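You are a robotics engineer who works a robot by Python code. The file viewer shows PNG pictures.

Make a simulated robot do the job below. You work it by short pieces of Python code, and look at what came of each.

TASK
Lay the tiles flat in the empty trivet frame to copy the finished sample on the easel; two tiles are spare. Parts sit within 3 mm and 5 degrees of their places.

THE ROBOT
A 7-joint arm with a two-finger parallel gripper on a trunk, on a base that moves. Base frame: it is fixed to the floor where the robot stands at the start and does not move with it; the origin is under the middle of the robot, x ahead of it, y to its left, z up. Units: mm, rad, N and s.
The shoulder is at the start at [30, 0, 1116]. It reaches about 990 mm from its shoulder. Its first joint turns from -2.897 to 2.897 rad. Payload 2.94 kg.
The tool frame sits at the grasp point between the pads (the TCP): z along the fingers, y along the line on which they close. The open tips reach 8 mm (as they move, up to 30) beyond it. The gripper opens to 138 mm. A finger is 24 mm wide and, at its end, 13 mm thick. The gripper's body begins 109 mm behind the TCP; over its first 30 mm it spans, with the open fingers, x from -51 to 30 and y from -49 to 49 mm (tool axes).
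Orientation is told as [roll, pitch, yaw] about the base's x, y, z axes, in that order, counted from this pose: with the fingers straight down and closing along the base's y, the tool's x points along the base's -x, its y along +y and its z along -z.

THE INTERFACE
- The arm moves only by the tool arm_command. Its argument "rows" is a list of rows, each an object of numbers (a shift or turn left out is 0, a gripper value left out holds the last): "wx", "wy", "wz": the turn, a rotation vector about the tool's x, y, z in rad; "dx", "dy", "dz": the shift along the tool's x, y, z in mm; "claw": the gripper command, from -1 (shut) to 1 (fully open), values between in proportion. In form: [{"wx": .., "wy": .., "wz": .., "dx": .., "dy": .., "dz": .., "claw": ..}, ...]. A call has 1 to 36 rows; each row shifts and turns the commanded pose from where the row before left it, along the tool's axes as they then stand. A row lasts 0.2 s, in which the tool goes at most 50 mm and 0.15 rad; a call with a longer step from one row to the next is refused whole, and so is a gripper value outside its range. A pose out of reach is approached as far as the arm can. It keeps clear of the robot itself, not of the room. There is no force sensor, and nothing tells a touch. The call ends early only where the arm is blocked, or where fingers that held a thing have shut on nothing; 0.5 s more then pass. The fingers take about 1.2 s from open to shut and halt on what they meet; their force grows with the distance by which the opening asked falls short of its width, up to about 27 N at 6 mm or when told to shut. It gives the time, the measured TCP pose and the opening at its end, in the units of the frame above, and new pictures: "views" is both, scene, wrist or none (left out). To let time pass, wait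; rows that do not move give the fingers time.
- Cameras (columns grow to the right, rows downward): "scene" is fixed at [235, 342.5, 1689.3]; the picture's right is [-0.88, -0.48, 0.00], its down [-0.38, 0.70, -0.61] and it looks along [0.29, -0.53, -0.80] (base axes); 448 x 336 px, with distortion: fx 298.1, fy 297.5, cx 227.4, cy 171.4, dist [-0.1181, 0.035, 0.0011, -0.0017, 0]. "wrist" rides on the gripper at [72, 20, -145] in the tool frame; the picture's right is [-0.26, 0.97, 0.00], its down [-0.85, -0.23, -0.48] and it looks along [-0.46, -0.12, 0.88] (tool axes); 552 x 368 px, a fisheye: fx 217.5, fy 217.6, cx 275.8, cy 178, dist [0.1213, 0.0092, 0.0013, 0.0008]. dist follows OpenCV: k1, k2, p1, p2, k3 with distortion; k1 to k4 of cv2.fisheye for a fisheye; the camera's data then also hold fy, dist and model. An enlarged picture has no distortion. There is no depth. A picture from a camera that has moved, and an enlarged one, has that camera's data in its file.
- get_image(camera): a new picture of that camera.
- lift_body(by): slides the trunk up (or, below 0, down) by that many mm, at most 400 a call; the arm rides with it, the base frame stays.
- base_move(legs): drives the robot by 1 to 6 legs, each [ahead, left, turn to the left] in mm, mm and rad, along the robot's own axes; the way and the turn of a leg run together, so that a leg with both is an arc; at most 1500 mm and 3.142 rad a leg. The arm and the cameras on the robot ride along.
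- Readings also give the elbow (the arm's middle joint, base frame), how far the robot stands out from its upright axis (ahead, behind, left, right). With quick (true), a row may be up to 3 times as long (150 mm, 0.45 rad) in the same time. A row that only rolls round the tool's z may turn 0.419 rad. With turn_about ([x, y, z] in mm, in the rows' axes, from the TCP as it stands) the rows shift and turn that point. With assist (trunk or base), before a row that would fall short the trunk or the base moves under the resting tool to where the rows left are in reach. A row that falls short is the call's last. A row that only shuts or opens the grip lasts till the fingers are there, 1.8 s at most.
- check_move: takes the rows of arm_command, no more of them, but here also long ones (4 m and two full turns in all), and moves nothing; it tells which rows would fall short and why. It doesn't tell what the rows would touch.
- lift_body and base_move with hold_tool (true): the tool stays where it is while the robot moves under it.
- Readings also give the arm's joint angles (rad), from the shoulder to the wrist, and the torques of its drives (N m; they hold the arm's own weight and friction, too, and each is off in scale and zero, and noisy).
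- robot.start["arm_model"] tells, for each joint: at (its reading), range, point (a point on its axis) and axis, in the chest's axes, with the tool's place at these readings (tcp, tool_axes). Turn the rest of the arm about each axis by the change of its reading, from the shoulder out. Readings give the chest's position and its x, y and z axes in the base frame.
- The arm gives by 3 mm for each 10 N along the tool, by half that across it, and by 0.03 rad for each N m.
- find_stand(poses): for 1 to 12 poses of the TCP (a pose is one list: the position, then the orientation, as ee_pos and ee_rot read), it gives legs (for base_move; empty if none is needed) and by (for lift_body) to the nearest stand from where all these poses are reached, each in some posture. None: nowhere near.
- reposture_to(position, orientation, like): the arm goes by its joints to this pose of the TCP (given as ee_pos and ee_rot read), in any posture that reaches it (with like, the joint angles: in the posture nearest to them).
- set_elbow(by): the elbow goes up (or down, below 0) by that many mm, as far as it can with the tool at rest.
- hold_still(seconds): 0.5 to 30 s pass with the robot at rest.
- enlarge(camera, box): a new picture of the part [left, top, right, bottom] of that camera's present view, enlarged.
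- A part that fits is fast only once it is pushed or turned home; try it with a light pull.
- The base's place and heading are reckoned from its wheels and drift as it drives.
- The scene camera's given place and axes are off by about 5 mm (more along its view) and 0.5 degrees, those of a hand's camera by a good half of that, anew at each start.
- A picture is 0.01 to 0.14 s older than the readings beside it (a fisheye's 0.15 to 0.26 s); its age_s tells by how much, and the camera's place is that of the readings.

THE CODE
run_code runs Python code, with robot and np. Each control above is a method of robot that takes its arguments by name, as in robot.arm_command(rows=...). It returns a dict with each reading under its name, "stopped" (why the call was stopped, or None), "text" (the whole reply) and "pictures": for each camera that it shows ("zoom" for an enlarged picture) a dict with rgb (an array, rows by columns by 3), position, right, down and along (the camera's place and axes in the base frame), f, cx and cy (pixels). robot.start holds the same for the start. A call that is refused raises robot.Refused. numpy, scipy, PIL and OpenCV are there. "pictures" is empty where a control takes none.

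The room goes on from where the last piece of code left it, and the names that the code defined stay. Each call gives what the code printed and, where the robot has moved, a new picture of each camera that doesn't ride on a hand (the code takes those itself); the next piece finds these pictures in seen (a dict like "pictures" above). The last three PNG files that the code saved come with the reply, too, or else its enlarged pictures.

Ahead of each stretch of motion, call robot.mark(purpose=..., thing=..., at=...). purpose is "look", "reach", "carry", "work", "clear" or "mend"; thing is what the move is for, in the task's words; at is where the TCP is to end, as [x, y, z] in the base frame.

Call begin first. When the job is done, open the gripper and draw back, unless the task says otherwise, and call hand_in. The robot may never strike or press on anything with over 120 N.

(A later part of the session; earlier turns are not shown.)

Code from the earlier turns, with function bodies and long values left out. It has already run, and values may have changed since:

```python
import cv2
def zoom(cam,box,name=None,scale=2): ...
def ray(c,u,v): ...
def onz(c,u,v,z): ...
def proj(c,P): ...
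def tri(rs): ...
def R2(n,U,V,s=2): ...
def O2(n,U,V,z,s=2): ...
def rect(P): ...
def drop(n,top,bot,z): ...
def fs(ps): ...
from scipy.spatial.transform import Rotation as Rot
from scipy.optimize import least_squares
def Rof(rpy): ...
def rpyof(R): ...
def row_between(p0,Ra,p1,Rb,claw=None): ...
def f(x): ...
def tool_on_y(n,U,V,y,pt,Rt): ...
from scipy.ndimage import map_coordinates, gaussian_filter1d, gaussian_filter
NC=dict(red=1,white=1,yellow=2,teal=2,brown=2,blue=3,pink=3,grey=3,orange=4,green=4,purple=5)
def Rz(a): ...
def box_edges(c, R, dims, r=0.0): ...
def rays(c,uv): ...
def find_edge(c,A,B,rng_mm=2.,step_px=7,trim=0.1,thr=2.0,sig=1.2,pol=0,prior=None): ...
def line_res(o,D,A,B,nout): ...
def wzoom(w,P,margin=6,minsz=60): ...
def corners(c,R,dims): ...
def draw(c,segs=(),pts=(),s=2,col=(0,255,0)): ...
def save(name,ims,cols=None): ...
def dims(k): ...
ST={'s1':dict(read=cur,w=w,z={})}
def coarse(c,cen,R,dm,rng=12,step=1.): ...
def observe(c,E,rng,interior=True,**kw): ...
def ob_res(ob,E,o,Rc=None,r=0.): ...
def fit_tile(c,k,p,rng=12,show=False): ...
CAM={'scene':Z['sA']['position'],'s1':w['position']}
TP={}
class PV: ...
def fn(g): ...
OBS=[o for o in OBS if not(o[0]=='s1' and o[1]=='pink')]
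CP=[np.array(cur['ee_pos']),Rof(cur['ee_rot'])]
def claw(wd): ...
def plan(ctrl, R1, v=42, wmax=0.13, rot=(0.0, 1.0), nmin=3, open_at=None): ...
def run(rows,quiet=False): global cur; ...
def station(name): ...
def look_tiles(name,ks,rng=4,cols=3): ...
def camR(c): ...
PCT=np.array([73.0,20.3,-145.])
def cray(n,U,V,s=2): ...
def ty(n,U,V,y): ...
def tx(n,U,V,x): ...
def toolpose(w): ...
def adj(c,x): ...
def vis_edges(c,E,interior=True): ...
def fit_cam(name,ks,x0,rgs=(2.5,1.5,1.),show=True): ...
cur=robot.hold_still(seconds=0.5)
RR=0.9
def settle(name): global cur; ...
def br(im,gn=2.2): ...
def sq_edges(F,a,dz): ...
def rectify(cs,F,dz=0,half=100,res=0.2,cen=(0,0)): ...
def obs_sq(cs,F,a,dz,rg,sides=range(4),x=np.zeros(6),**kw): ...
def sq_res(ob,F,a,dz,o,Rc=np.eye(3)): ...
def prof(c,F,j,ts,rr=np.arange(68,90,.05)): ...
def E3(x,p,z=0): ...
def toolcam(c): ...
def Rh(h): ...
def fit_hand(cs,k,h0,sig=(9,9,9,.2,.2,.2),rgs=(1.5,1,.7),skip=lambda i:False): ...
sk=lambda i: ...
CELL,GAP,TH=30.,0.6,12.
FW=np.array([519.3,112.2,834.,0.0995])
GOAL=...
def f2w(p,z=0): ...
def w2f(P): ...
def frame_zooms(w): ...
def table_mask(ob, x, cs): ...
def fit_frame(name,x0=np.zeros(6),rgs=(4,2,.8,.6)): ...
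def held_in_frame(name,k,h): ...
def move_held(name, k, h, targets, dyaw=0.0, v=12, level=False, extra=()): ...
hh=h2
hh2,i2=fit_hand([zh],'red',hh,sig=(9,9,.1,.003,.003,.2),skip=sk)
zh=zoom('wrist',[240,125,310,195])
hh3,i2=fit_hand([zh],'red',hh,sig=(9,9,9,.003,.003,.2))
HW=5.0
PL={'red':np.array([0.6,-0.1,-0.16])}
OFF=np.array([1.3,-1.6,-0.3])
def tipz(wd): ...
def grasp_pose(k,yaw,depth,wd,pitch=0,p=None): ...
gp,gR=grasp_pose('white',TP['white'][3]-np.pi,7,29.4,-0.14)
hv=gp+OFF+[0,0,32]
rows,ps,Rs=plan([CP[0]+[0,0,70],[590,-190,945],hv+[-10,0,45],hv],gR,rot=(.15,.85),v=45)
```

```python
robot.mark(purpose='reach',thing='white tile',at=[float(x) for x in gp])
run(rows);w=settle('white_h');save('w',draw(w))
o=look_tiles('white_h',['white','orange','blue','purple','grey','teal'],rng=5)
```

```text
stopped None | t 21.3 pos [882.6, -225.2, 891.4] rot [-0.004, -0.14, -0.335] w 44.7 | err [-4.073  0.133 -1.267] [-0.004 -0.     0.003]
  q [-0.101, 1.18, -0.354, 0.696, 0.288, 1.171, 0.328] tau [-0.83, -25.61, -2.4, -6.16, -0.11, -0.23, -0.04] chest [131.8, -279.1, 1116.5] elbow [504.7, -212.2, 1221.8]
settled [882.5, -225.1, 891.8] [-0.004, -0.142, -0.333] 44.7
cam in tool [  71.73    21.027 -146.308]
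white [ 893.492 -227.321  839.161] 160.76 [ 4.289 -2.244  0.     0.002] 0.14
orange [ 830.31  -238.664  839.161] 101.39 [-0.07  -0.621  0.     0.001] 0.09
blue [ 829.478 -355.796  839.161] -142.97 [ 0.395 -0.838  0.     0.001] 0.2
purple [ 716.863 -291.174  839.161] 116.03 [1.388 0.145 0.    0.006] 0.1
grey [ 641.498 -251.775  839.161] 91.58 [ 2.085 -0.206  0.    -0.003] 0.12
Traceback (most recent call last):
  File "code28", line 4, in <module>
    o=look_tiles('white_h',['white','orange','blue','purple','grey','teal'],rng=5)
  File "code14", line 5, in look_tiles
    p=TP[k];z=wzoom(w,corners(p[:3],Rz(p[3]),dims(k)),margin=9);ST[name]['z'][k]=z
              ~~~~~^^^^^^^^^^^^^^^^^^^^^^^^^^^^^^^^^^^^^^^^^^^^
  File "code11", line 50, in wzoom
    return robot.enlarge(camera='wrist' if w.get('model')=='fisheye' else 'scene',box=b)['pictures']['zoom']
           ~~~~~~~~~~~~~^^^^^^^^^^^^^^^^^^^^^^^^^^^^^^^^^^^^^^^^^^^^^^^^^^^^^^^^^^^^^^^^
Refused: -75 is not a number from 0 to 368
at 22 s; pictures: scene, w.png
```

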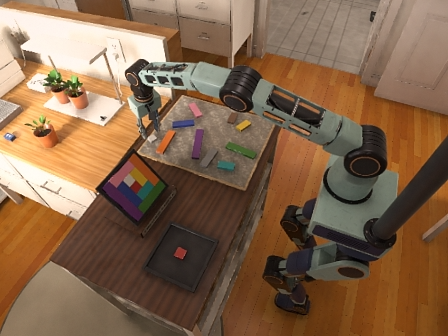

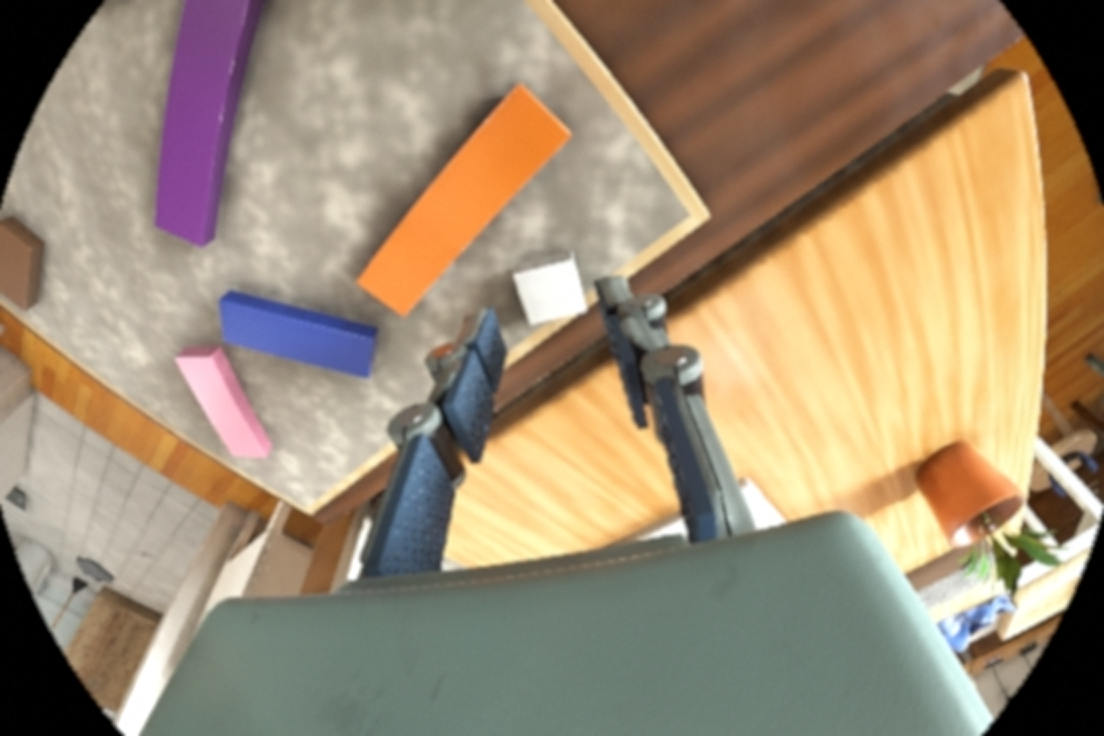

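```python
def coarse(c,cen,R,dm,rng=12,step=1.):
    img=c['rgb'].astype(np.float32)
    sg=max(1.5,0.5*step*c['f']/((cen-c['position'])@c['along']))
    gx=gaussian_filter(img,(sg,sg,0),order=(0,1,0));gy=gaussian_filter(img,(sg,sg,0),order=(1,0,0))
    P=[];N=[]
    for A,B,*_ in vis_edges(c,box_edges(cen,R,dm,.3),True):
        a,b=proj(c,[A,B]);t=(b-a)/np.linalg.norm(b-a)
        for s in np.linspace(.1,.9,int(min(12,max(2,np.linalg.norm(B-A)/3)))): P.append(A+(B-A)*s);N.append([-t[1],t[0]])
    P=np.array(P);N=np.array(N);best=(-1,None)
    for dx in np.arange(-rng,rng+.01,step):
        for dy in np.arange(-rng,rng+.01,step):
            uv=np.round(proj(c,P+[dx,dy,0])).astype(int);u=np.clip(uv[:,0],0,img.shape[1]-1);v=np.clip(uv[:,1],0,img.shape[0]-1)
            sc=np.log(.3+np.linalg.norm(gx[v,u]*N[:,:1]+gy[v,u]*N[:,1:],axis=1)).mean()
            if sc>best[0]: best=(sc,np.array([dx,dy,0]))
    return cen+best[1]
def locate(name,k,others,x0=np.zeros(6),rgs=(3,2,1.2,1)):
    # camera correction from known tiles, with the target tile's own pose free
    w=ST[name]['w'];zs=ST[name]['z'];ks=[k]+others
    for j in ks:
        if j not in zs: zs[j]=wzoom(w,corners(TP[j][:3],Rz(TP[j][3]),dims(j)),margin=9)
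    u=np.r_[x0,np.zeros(3*len(ks))];sg=np.r_[4,4,3,.004,.004,.006,2,2,.03,[.6,.6,.006]*len(others)]
    tp=lambda u,i:TP[ks[i]]+np.r_[u[6+3*i:8+3*i],0,u[8+3*i]]
    for rg in rgs:
        obs=[]
        for i,j in enumerate(ks):
            p=tp(u,i);ob=observe(adj(zs[j],u),box_edges(p[:3],Rz(p[3]),dims(j),RR*.3),rg)
            for b in ob: b['D']=rays(zs[j],b['uv'])
            obs.append(ob)
        f=lambda u:np.concatenate([ob_res(obs[i],box_edges(tp(u,i)[:3],Rz(tp(u,i)[3]),dims(j),RR),CAM[name]+u[:3],Rot.from_rotvec(u[3:6]).as_matrix(),RR) for i,j in enumerate(ks)])
        for it in range(3):
            W=1/np.sqrt(1+(f(u)/(.3 if it else 1.5))**2)/0.8
            u=least_squares(lambda u:np.r_[f(u)*W,u/sg],u,x_scale=sg,max_nfev=4).x
    print(name,u[:3],u[3:6]*1000,'tile shift',u[6:9],np.median(np.abs(f(u))).round(3))
    OBS[:]=[o for o in OBS if o[0]!=name]+[(name,j,obs[i]) for i,j in enumerate(ks)]
    ST[name]['x']=u[:6]
    save('o',[draw(adj(zs[j],u),vis_edges(adj(zs[j],u),box_edges(tp(u,i)[:3],Rz(tp(u,i)[3]),dims(j),RR*.3)),np.vstack([b['uv'] for b in obs[i]]+[np.zeros((0,2))]),s=1) for i,j in enumerate(ks)],min(3,len(ks)))
    T,R=toolpose(adj(w,u));p=tp(u,0);print('tool',T,rpyof(R),'tile',p,'in tool',R.T@(p[:3]-T))
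    return p,T,R
p,T,RT=locate('white_h','white',['orange','blue','pink','purple'])
```

```text
white_h [0.403 1.713 0.583] [-2.12   3.885 -1.252] tile shift [-0.4    0.428  0.002] 0.129
tool [ 883.239 -223.221  893.369] [-0.008 -0.136 -0.332] tile [ 888.803 -224.649  839.161    2.806] in tool [ 1.67   0.886 54.478]
at 22 s; pictures: o.png
```

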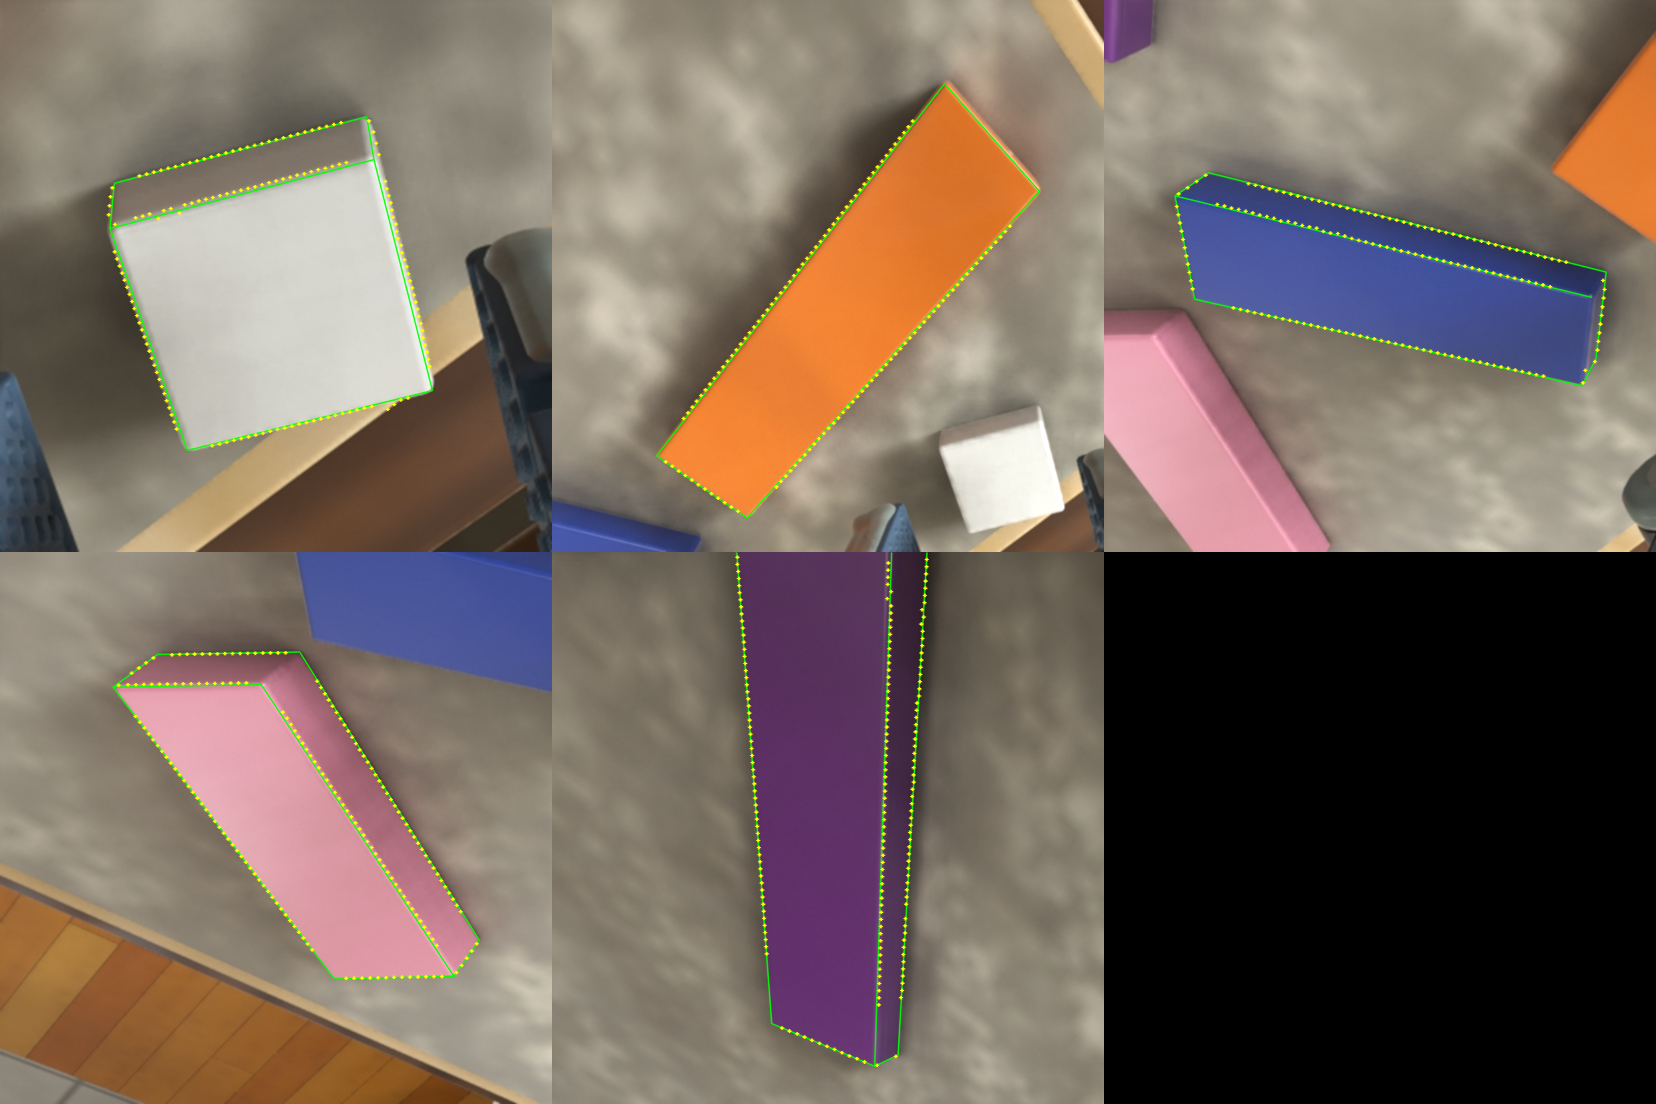

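```python
def descend_grip(k,p,T,RT,yaw,depth,wd,pitch=0,squeeze=6.):
    gp,gR=grasp_pose(k,yaw,depth,wd,pitch,p);gp=gp+gR@np.array([0,.4,0])
    dy=(yaw-rpyof(RT)[2]+np.pi)%(2*np.pi)-np.pi
    d=gp-T;print('descent',d,dy)
    rows,ps,Rs=plan([CP[0]+d*[1,1,.45],CP[0]+d],Rz(dy)@CP[1],v=14)
    robot.mark(purpose='reach',thing=k+' tile',at=[float(x) for x in gp])
    TP[k]=p
    run(rows+[dict(dx=0.),dict(claw=claw(wd-squeeze))])
descend_grip('white',p,T,RT,p[3]-np.pi,7,29.4,-0.14)
w=station('white_g')
p,T,RT=locate('white_g','white',['orange','blue','pink','purple'],ST['white_h']['x'])
def hand0(p,T,RT):
    M=RT.T@Rz(p[3])@np.diag([1.,-1,-1]);n=M[:,2];rv=np.cross([0,0,1],n);rv*=np.arcsin(np.linalg.norm(rv))/np.linalg.norm(rv)
    M2=Rot.from_rotvec(-rv).as_matrix()@M;a=np.arctan2(M2[1,0],M2[0,0]);a=(a+np.pi/4)%np.pi-np.pi/4
    return np.r_[RT.T@(p[:3]-T),rv[:2],a]
h0=hand0(p,T,RT);print(h0)
zh=zoom('wrist',[240,125,310,195]);hh,i2=fit_hand([zh],'white',h0,sig=(9,9,.1,.003,.003,.2),skip=sk);save('a',i2)
```

```text
descent [  1.863   0.285 -32.402] -0.002984595581048133
stopped None | t 24.0 pos [885.4, -222.6, 860.9] rot [-0.004, -0.141, -0.344] w 29.7 | err [-3.136  2.447  0.634] [-0.004 -0.001 -0.003]
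  q [-0.098, 1.234, -0.347, 0.681, 0.291, 1.133, 0.344] tau [-0.39, -25.4, -2.22, -6.24, -0.13, -0.08, -0.01] chest [131.7, -279.2, 1116.5] elbow [509.5, -216.6, 1204.4]
cam in tool [  71.962   18.765 -144.826]
white_g [0.629 2.414 1.544] [-1.298  2.387  0.485] tile shift [ 0.287  0.177 -0.004] 0.14
tool [ 885.971 -221.959  862.095] [-0.007 -0.137 -0.342] tile [ 889.09  -224.472  839.161    2.802] in tool [-0.617 -1.17  23.244]
[-0.617 -1.17  23.244 -0.007  0.137 -0.003]
hand white [-0.585 -0.664 23.24 ] [-0.376  7.821 -0.513] 0.161
at 24 s; pictures: scene, o.png, a.png
```

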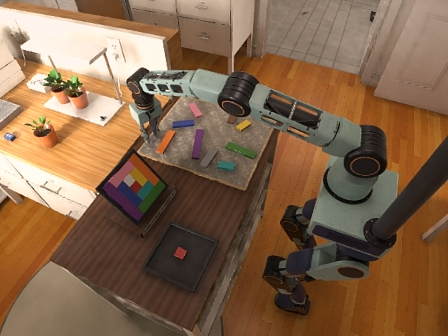

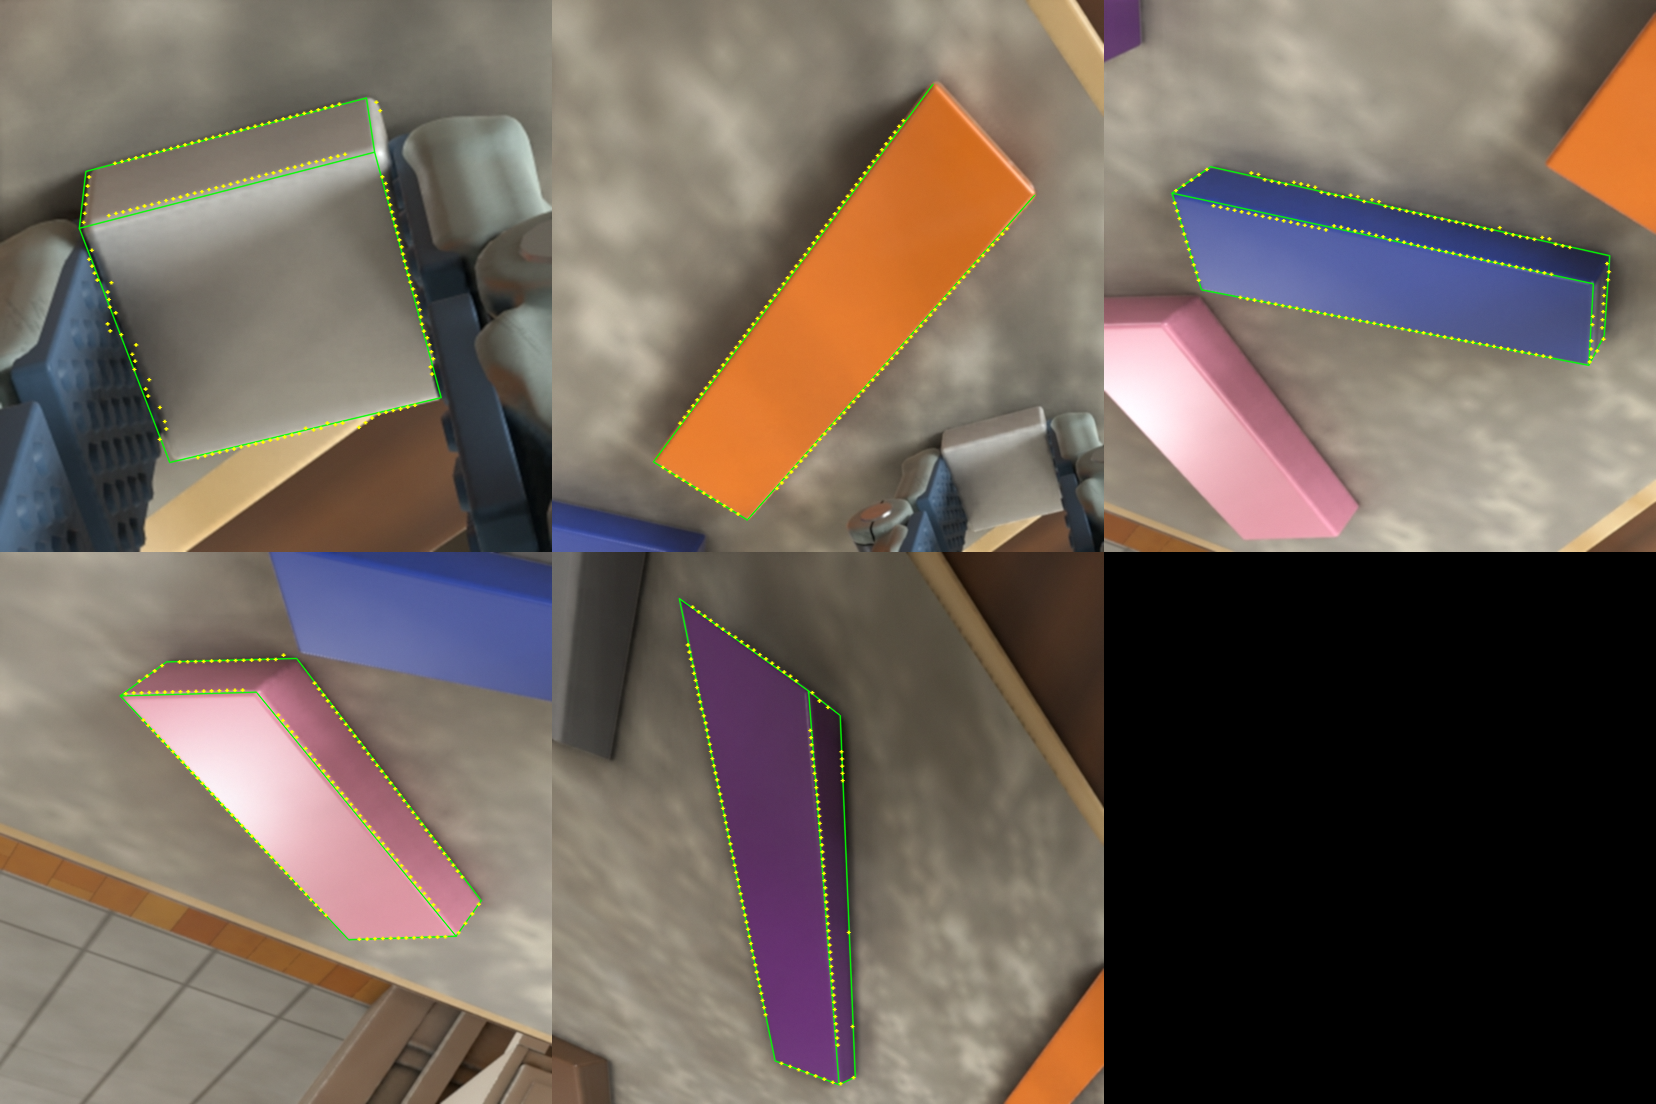

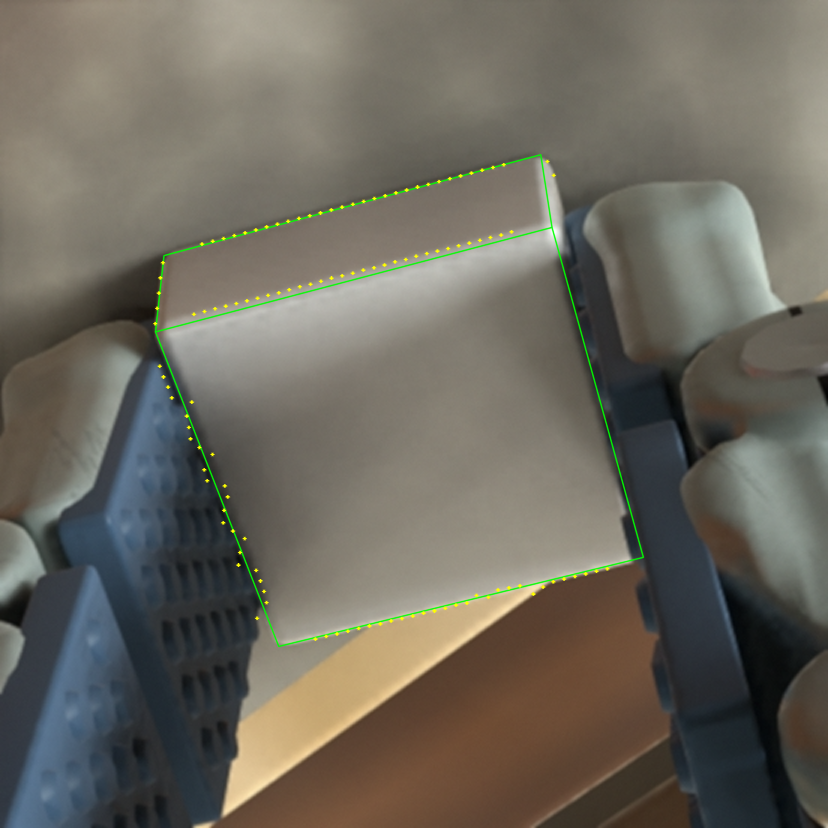

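```python
hh[1]=-0.45
def carry(k,h,yaw,pitch,off,height,via,rot=(.15,.85),go=True):
    R=Rof([0,pitch,yaw]);Rf=Rz(FW[3]).T@R@Rh(h);per=90 if NC[k]==1 else 180
    e=(np.degrees(np.arctan2(Rf[1,0],Rf[0,0]))-GOAL[k][2]+per/2)%per-per/2;R=Rz(-np.radians(e))@R
    e=f2w((GOAL[k][0]+off[0],GOAL[k][1]+off[1]),TH-HW+height)-R@h[:3]+OFF
    rows,ps,Rs=plan([CP[0]+[0,0,65]]+via+[e+[0,0,45],e],R,rot=rot,v=45,wmax=.14 if pitch else .145)
    t=robot.check_move(rows=rows)['text'];print(len(rows),t)
    if not go or 'every row' not in t: print(ps.round(0));return None
    robot.mark(purpose='carry',thing=k+' tile',at=[float(x) for x in e-[0,0,height]])
    return run(rows)
def placed_pose(k,o=None):
    o=PL[k] if o is None else o
    return np.r_[f2w((GOAL[k][0]+o[0],GOAL[k][1]+o[1]),TH-HW),FW[3]+np.radians(GOAL[k][2]+o[2])]
def topview(name,k=None,h=None,half=95,res=.19,cen=(0,0),fn='top'):
    s=ST[name];x=s['x']
    if 'mz' not in s:
        s['mz']=[wzoom(s['w'],[f2w((a,b)) for a in(-88,88) for b in(-88,88)],margin=0)]+[wzoom(s['w'],[f2w((a,b),7)],minsz=80) for a in(-30,30) for b in(-30,30)]
    im=rectify([adj(c,x) for c in s['mz'][:1]+s['fz']+s['mz'][1:]],FW,dz=TH-HW-.3,half=half,res=res,cen=cen)
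    px=lambda p:(int(((half-(p[1]-cen[1]))/res-.5)*16),int(((half-(p[0]-cen[0]))/res-.5)*16))
    for a in range(-75,76,30):
        for b in range(-75,76,30):
            cv2.line(im,px((a-2,b)),px((a+2,b)),(0,255,255),1,cv2.LINE_AA,4);cv2.line(im,px((a,b-2)),px((a,b+2)),(0,255,255),1,cv2.LINE_AA,4)
    save(fn,im);return im
carry('white',hh,FW[3],-0.14,(3,0),20,[[600,-200,945]])
w=settle('white_p');fit_frame('white_p')
zh=zoom('wrist',[240,125,310,195]);hh2,i2=fit_hand([zh],'white',hh,sig=(9,.2,.1,.003,.01,.2),skip=sk);save('a',i2)
held_in_frame('white_p','white',hh2);topview('white_p');
```

```text
20 every row is in reach
stopped None | t 28.5 pos [548.0, 114.8, 882.7] rot [-0.002, -0.136, 0.094] w 29.7 | err [-1.589  0.818 -0.93 ] [-0.002  0.004  0.004]
  q [-0.922, 0.688, -0.267, 1.689, 0.119, 0.686, 0.649] tau [-0.31, -19.24, -1.99, -4.93, -0.17, -0.14, -0.01] chest [132.1, -277.3, 1116.4] elbow [299.2, -62.9, 1369.4]
settled [548.1, 114.6, 882.9] [-0.002, -0.136, 0.094] 29.7
cam in tool [  72.022   19.55  -145.952]
frame fit [-0.855  1.75  -1.51 ] [-1.435  3.299 -1.325] res 0.035 n [67, 120, 122, 182]
hand white [-0.607 -0.44  23.238] [-0.378  7.777 -0.233] 0.17
held white off goal [ 2.07  -0.686] yaw -0.20 above floor 18.19 normal [ 0.004 -0.001]
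at 29 s; pictures: scene, a.png, top.png
```

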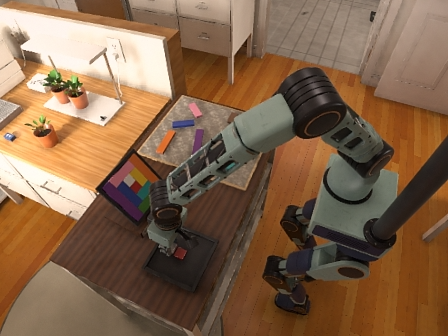

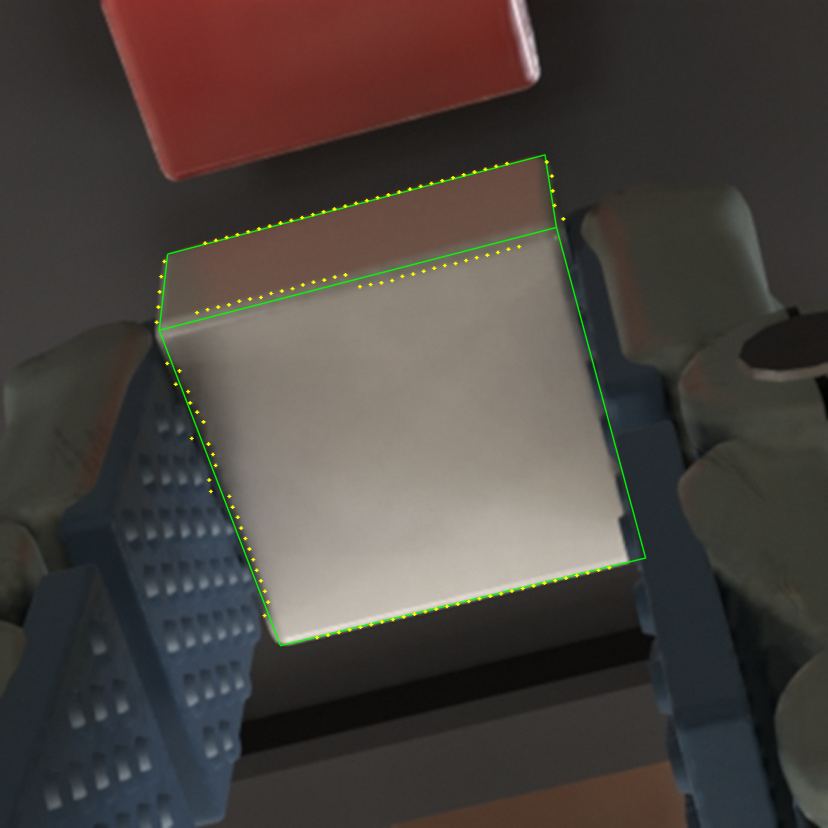

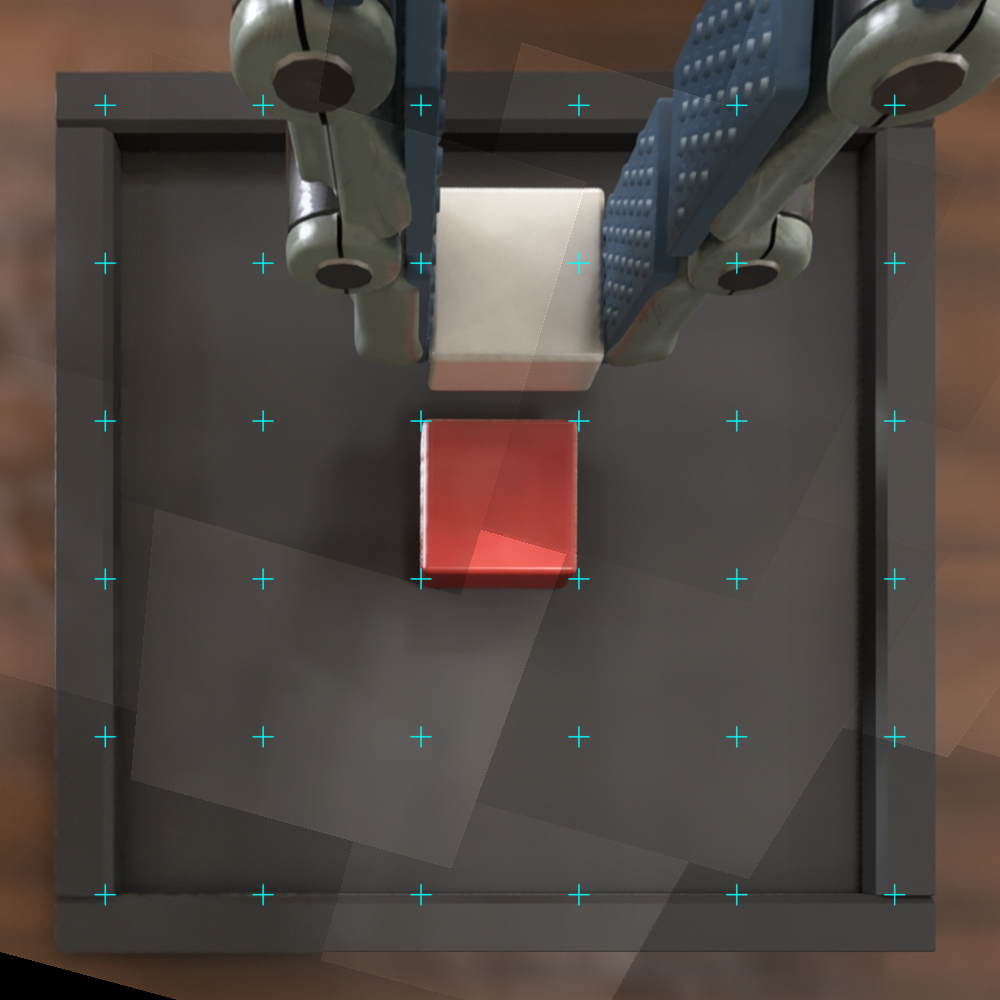

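```python
hh=hh2
def fit_placed(name,ks,show=True):
    s=ST[name];ims=[];out={}
    for k in ks:
        p=placed_pose(k);z=s['z'].get(k) or wzoom(s['w'],corners(p[:3],Rz(p[3]),dims(k)),margin=6);s['z'][k]=z;c=adj(z,s['x'])
        p2,ob,e=fit_tile(c,k,p,0);o=np.r_[w2f(p2[:3])[:2]-GOAL[k][:2],np.degrees(p2[3]-FW[3])-GOAL[k][2]];print('placed',k,o,round(e,2));out[k]=o
    return out
fit_placed('white_p',['red'])
move_held('white_p','white',hh,[(3,0,3),(1.0,0,1.3)],v=8)
w=settle('white_q');fit_frame('white_q');held_in_frame('white_q','white',hh);fit_placed('white_q',['red']);topview('white_q');
```

```text
placed red [ 0.854 -0.009 -0.042] 0.08
held white off goal [ 2.07  -0.686] yaw -0.20 above floor 18.19 normal [ 0.004 -0.001]
stopped None | t 30.1 pos [547.3, 115.0, 865.7] rot [-0.002, -0.136, 0.094] w 29.7 | err [-1.156  0.455 -1.04 ] [-0.002  0.004  0.   ]
  q [-0.92, 0.717, -0.26, 1.695, 0.124, 0.651, 0.651] tau [-0.55, -18.96, -1.98, -4.72, -0.09, -0.12, 0.01] chest [132.1, -277.3, 1116.4] elbow [302.3, -57.4, 1365.0]
settled [547.3, 114.9, 865.9] [-0.002, -0.136, 0.094] 29.7
cam in tool [  73.493   21.385 -145.046]
frame fit [-0.347  0.645 -0.527] [-2.972  3.946 -1.778] res 0.027 n [75, 111, 117, 181]
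held white off goal [0.466 0.401] yaw -0.19 above floor 1.13 normal [ 0.004 -0.001]
placed red [ 0.403 -0.008  0.025] 0.07
at 31 s; pictures: scene, top.png
```

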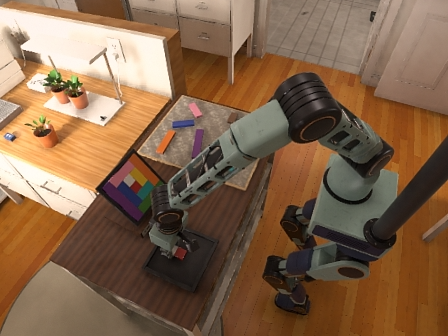

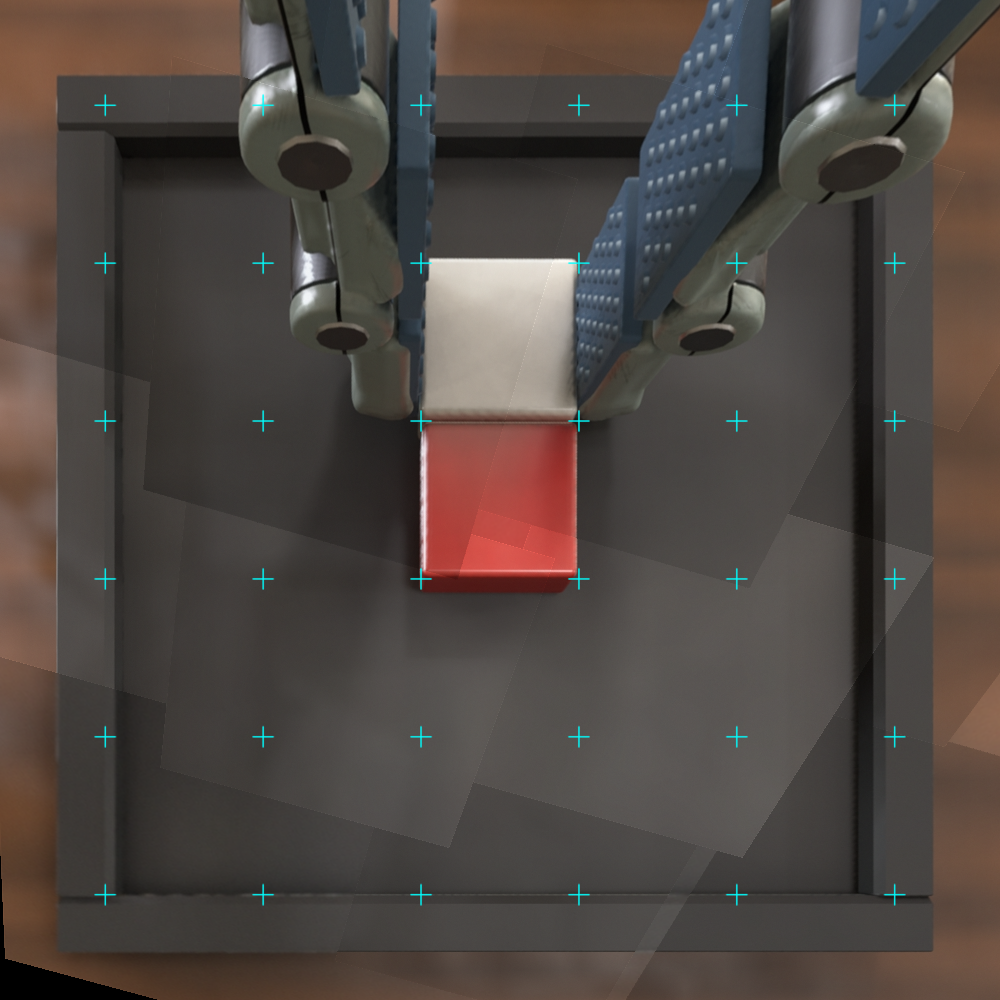

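```python
def release(k,wd):
    robot.mark(purpose='clear',thing=k+' tile',at=[cur['ee_pos'][0],cur['ee_pos'][1],cur['ee_pos'][2]+35])
    return run([dict(claw=claw(wd))])
move_held('white_q','white',hh,[(0,0.1,0.1)],v=8,dyaw=-0.1)
release('white',45)
w=station('white_s');fit_frame('white_s');PL['white']=np.zeros(3);PL.update(fit_placed('white_s',['red','white']));topview('white_s');
```

```text
held white off goal [0.466 0.401] yaw -0.19 above floor 1.13 normal [ 0.004 -0.001]
stopped None | t 31.3 pos [547.2, 115.1, 864.3] rot [-0.002, -0.136, 0.094] w 29.7 | err [-0.822  0.906 -1.414] [-0.002  0.004 -0.001]
  q [-0.92, 0.719, -0.258, 1.695, 0.126, 0.649, 0.651] tau [-0.21, -18.85, -2.06, -5.04, -0.15, -0.16, -0.04] chest [132.2, -277.2, 1116.4] elbow [302.3, -57.4, 1365.0]
stopped None | t 32.1 pos [547.1, 115.1, 864.4] rot [0.003, -0.143, 0.093] w 44.8 | err [-0.922  0.906 -1.314] [ 0.003 -0.003 -0.002]
  q [-0.923, 0.714, -0.262, 1.703, 0.124, 0.637, 0.654] tau [-0.38, -18.57, -2.12, -5.26, -0.16, -0.15, 0.0] chest [132.1, -277.3, 1116.4] elbow [303.5, -55.8, 1366.3]
cam in tool [  73.598   20.708 -145.008]
frame fit [-0.131  1.255  0.066] [-2.176  3.417 -2.61 ] res 0.032 n [90, 110, 116, 175]
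placed red [ 0.426 -0.006 -0.074] 0.06
placed white [0.005 0.37  0.273] 0.28
at 32 s; pictures: scene, top.png
```

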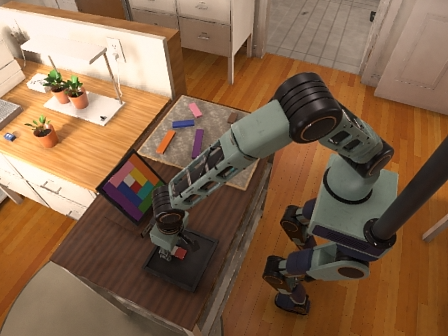

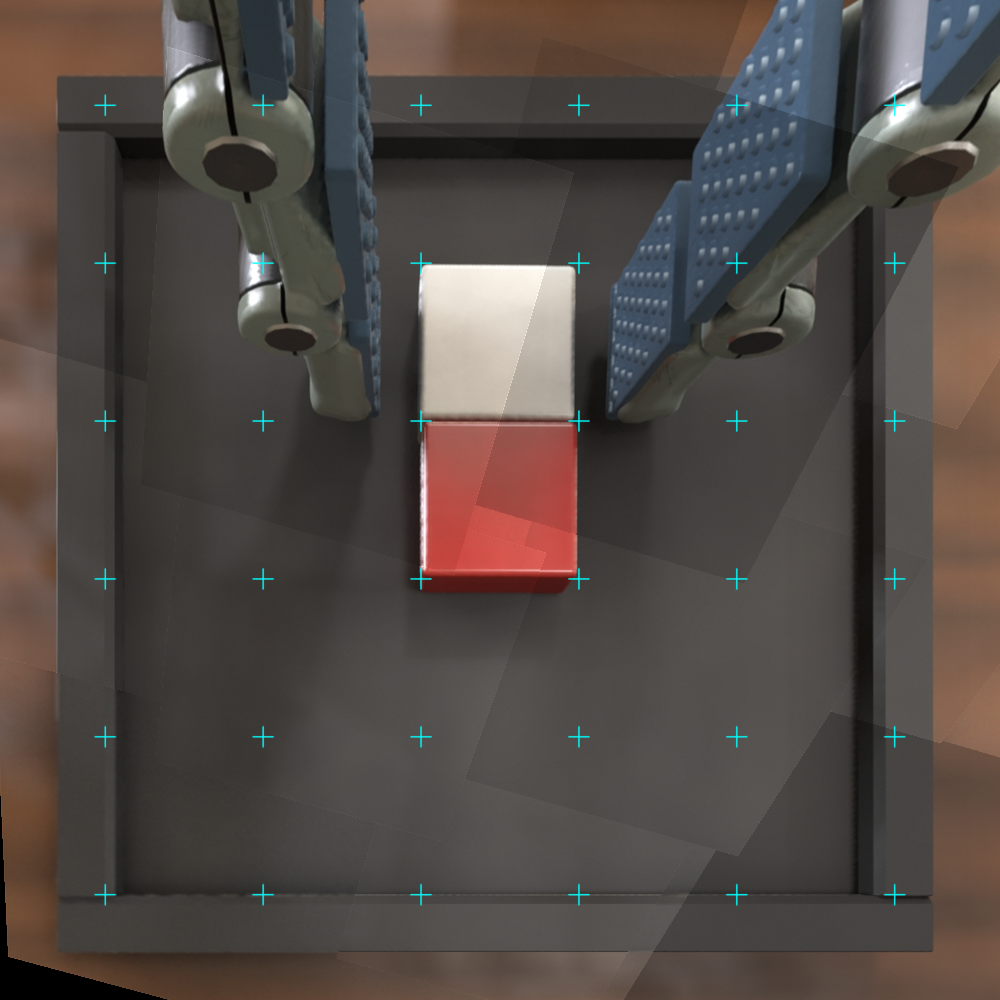

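```python
def reach(k,yaw,depth,wd,via,pre=15,hover=30,rot=(.15,.85),go=True):
    gp,gR=grasp_pose(k,yaw,depth,wd);hv=gp+OFF+[0,0,hover]
    rows,ps,Rs=plan([CP[0]+[0,0,70]]+via+[hv+[0,0,45],hv],gR,rot=rot,v=45,wmax=.145,open_at=(40,wd+pre))
    t=robot.check_move(rows=rows+[dict(dz=hover+2.)])['text'];print(len(rows),t,(ps[1:4]-ps[0]).round(1).tolist())
    if not go or 'every row' not in t: print(ps.round(0));return None
    robot.mark(purpose='reach',thing=k+' tile',at=[float(x) for x in gp])
    return run(rows)
OFF=np.array([1.6,-1.2,0.3])
reach('yellow',TP['yellow'][3]-np.pi/2,7,59.4,[[570,-170,945]])
w=settle('yellow_h');save('w',draw(w))
p,T,RT=locate('yellow_h','yellow',['green','teal','brown'],[0,1,0,-.002,.003,0],rgs=(4,3,2,1.2,1))
```

```text
21 every row is in reach [[0.0, -0.1, 3.5], [0.1, -1.5, 13.7], [0.6, -8.0, 29.6]]
stopped None | t 36.7 pos [606.5, -465.7, 888.2] rot [-0.001, 0.001, -0.317] w 74.6 | err [-0.633  2.273 -0.503] [-0.001  0.001 -0.004]
  q [0.162, 0.623, -0.452, 1.834, 0.374, 0.77, -0.387] tau [-0.69, -16.78, -2.97, -4.23, -0.05, 0.03, 0.09] chest [132.0, -277.3, 1116.6] elbow [394.0, -302.8, 1390.2]
settled [606.6, -465.7, 888.3] [-0.001, -0.001, -0.317] 74.6
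cam in tool [  73.092   20.029 -146.593]
yellow_h [-0.293  0.008 -0.102] [-0.303 -3.111 -0.748] tile shift [ 0.125 -0.183 -0.001] 0.101
tool [ 605.963 -465.892  889.709] [-0.001  0.    -0.317] tile [ 605.657 -466.956  839.161    1.257] in tool [-0.054 -1.034 50.55 ]
at 37 s; pictures: scene, w.png, o.png
```

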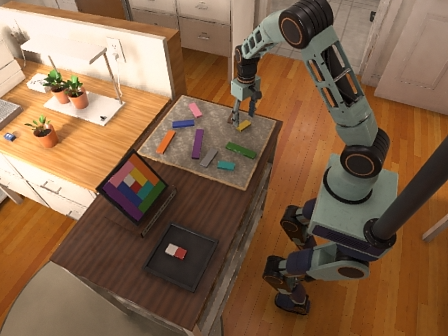

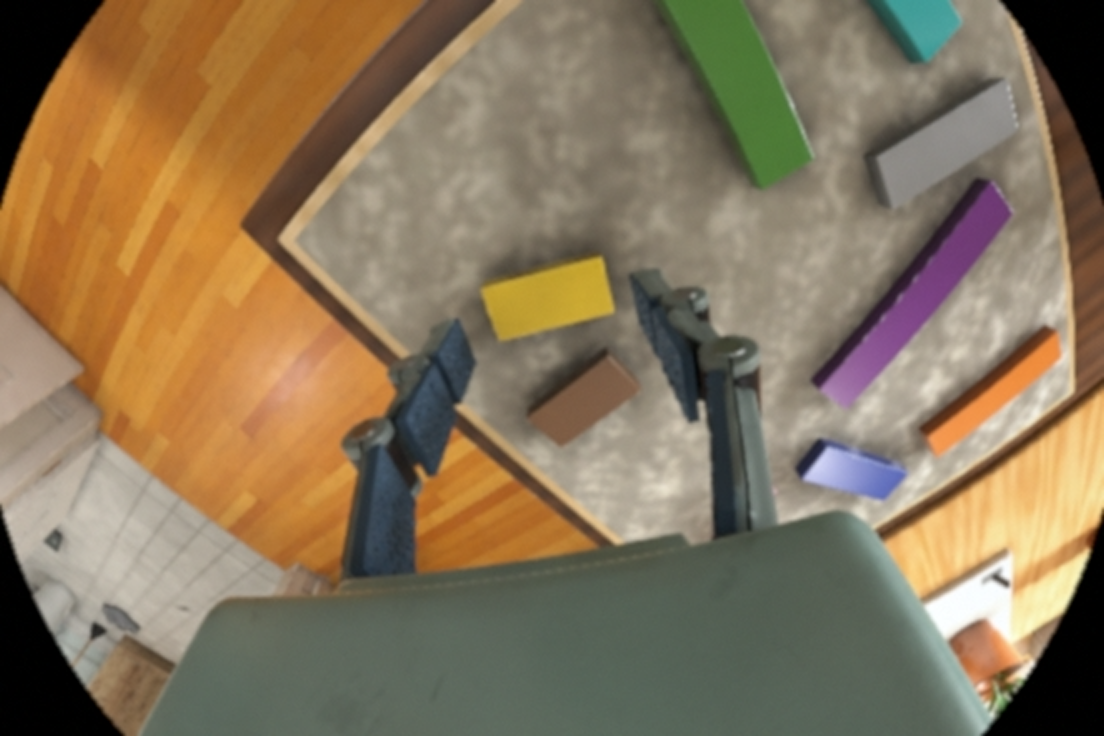

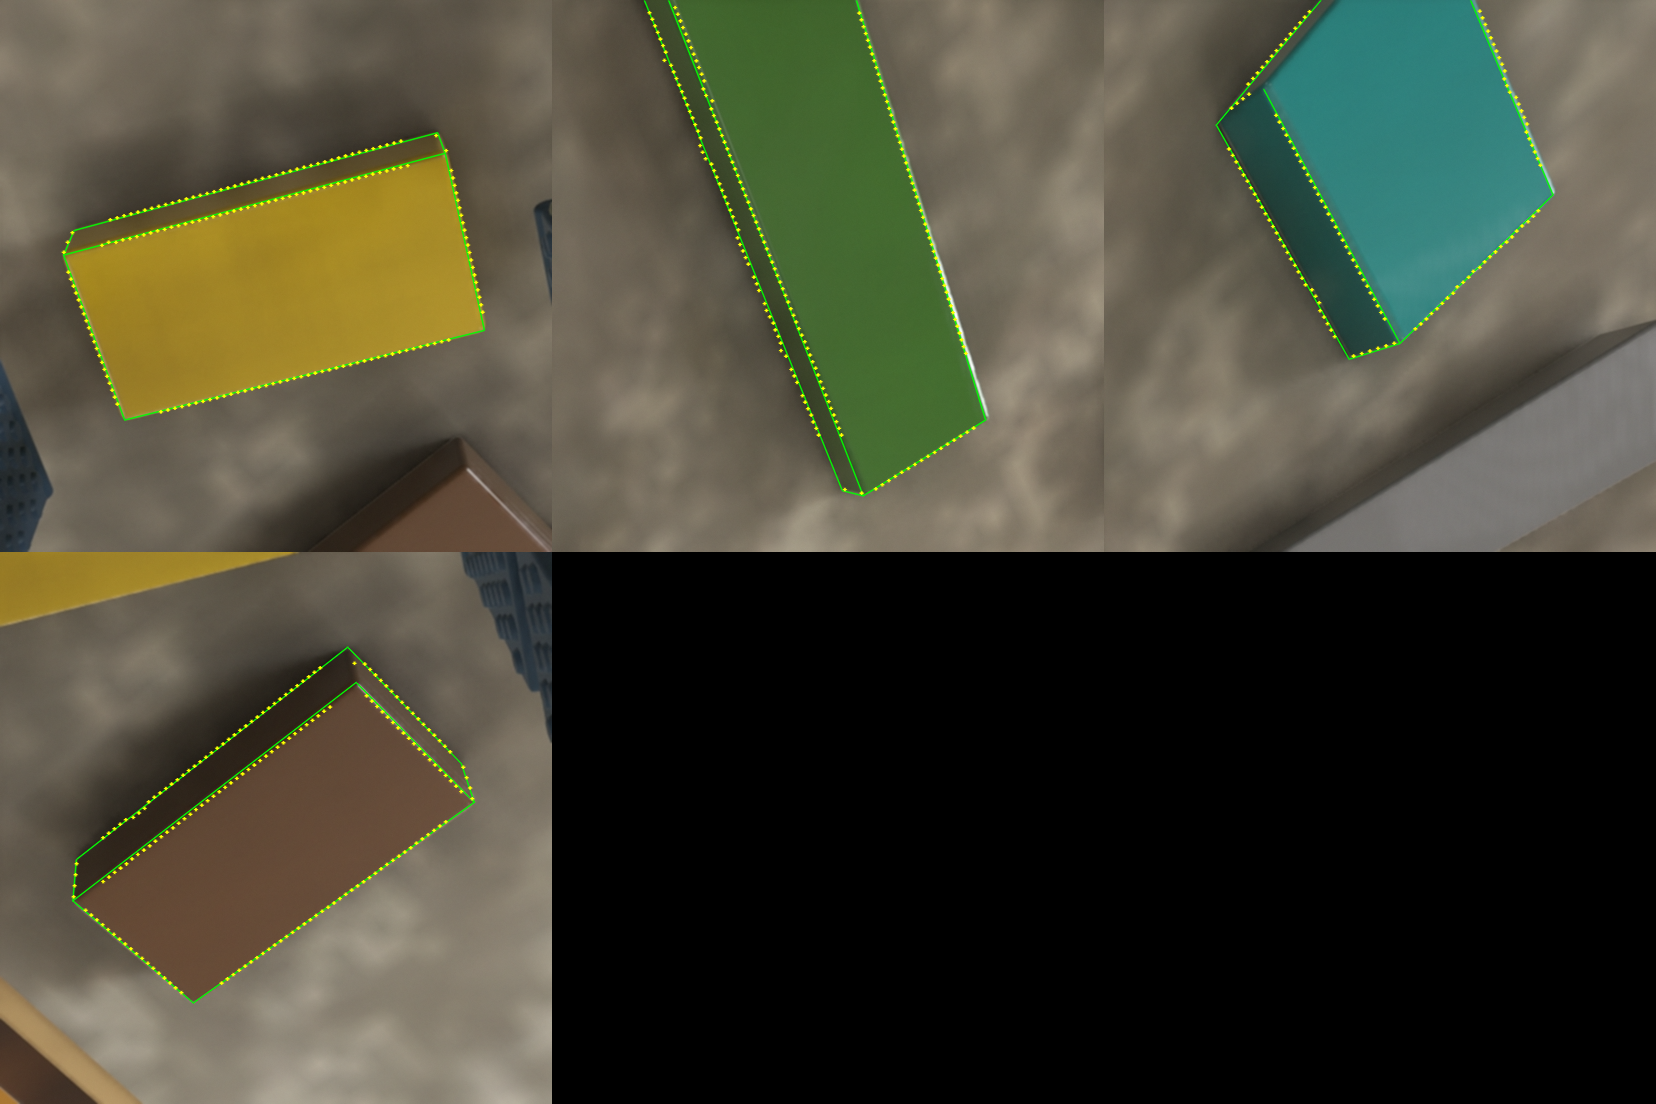

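```python
def hand_zoom(w,P,**kw):
    return wzoom(toolcam(w),P,**kw)
def tips(w,wd):
    sl=[];ims=[]
    for s_ in(-1,1):
        A=np.array([10,s_*wd/2-.3,tipz(wd)]);B=A*[-1,1,1];c=toolcam(hand_zoom(w,[A,B]))
        uv=find_edge(c,A,B,1.2);D=rays(c,uv);sl.append(np.median(D[:,1]/D[:,2]));ims.append(draw(c,[(A*[1.2,1,1],B*[1.2,1,1])],uv,s=1.5))
    zt=wd/(sl[1]-sl[0])+PCT[2];print('tip z',round(zt,2),'model',round(tipz(wd),2),'centre y',round(PCT[1]+(zt-PCT[2])*(sl[0]+sl[1])/2,2));save('tips',ims)
tips(w,cur['width'])
descend_grip('yellow',p,T,RT,p[3]-np.pi/2,7,59.4)
w=station('yellow_g')
p,T,RT=locate('yellow_g','yellow',['green','grey','brown','purple'],ST['yellow_h']['x'])
def measure_hand(w,k,h0,sig=(9,9,.15,.004,.004,.2),skip=lambda i:False):
    C=corners(h0[:3],Rh(h0),dims(k));cs=[hand_zoom(w,C,margin=5)]
    if NC[k]>=3: cs=[hand_zoom(w,np.vstack([C[:4],h0[:3]]),margin=5),hand_zoom(w,np.vstack([C[4:],h0[:3]]),margin=5)]
    hf,_=fit_hand(cs,k,h0,skip=skip)
    h,ims=fit_hand(cs,k,h0,sig=sig,skip=skip);save('a',ims);return h
h0=hand0(p,T,RT);print(h0);hh=measure_hand(w,'yellow',h0)
```

```text
tip z 26.69 model 24.02 centre y -0.4
descent [ -0.182  -0.684 -31.306] 0.0025141698098596343
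stopped None | t 39.5 pos [606.9, -466.2, 858.3] rot [-0.002, 0.002, -0.305] w 59.8 | err [-0.051  2.457  0.903] [-0.002  0.002  0.006]
  q [0.192, 0.681, -0.417, 1.84, 0.401, 0.707, -0.419] tau [-0.49, -16.97, -2.67, -4.06, -0.08, 0.13, 0.02] chest [132.1, -277.3, 1116.6] elbow [413.0, -309.5, 1375.3]
cam in tool [  73.438   18.931 -145.092]
yellow_g [ 0.175  0.748 -0.279] [-3.557  0.181  1.175] tile shift [-0.265 -0.767  0.004] 0.107
tool [ 605.849 -467.211  858.112] [-0.005  0.003 -0.308] tile [ 605.393 -467.723  839.161    1.261] in tool [ 0.223 -0.526 18.955]
[ 0.223 -0.526 18.955 -0.005 -0.003  1.573]
hand yellow [ 0.383 -0.655 18.396] [-1.791  0.833 89.469] 0.078
hand yellow [ 0.257 -0.54  18.942] [-0.306 -0.158 90.06 ] 0.086
at 40 s; pictures: scene, tips.png, o.png, a.png
```

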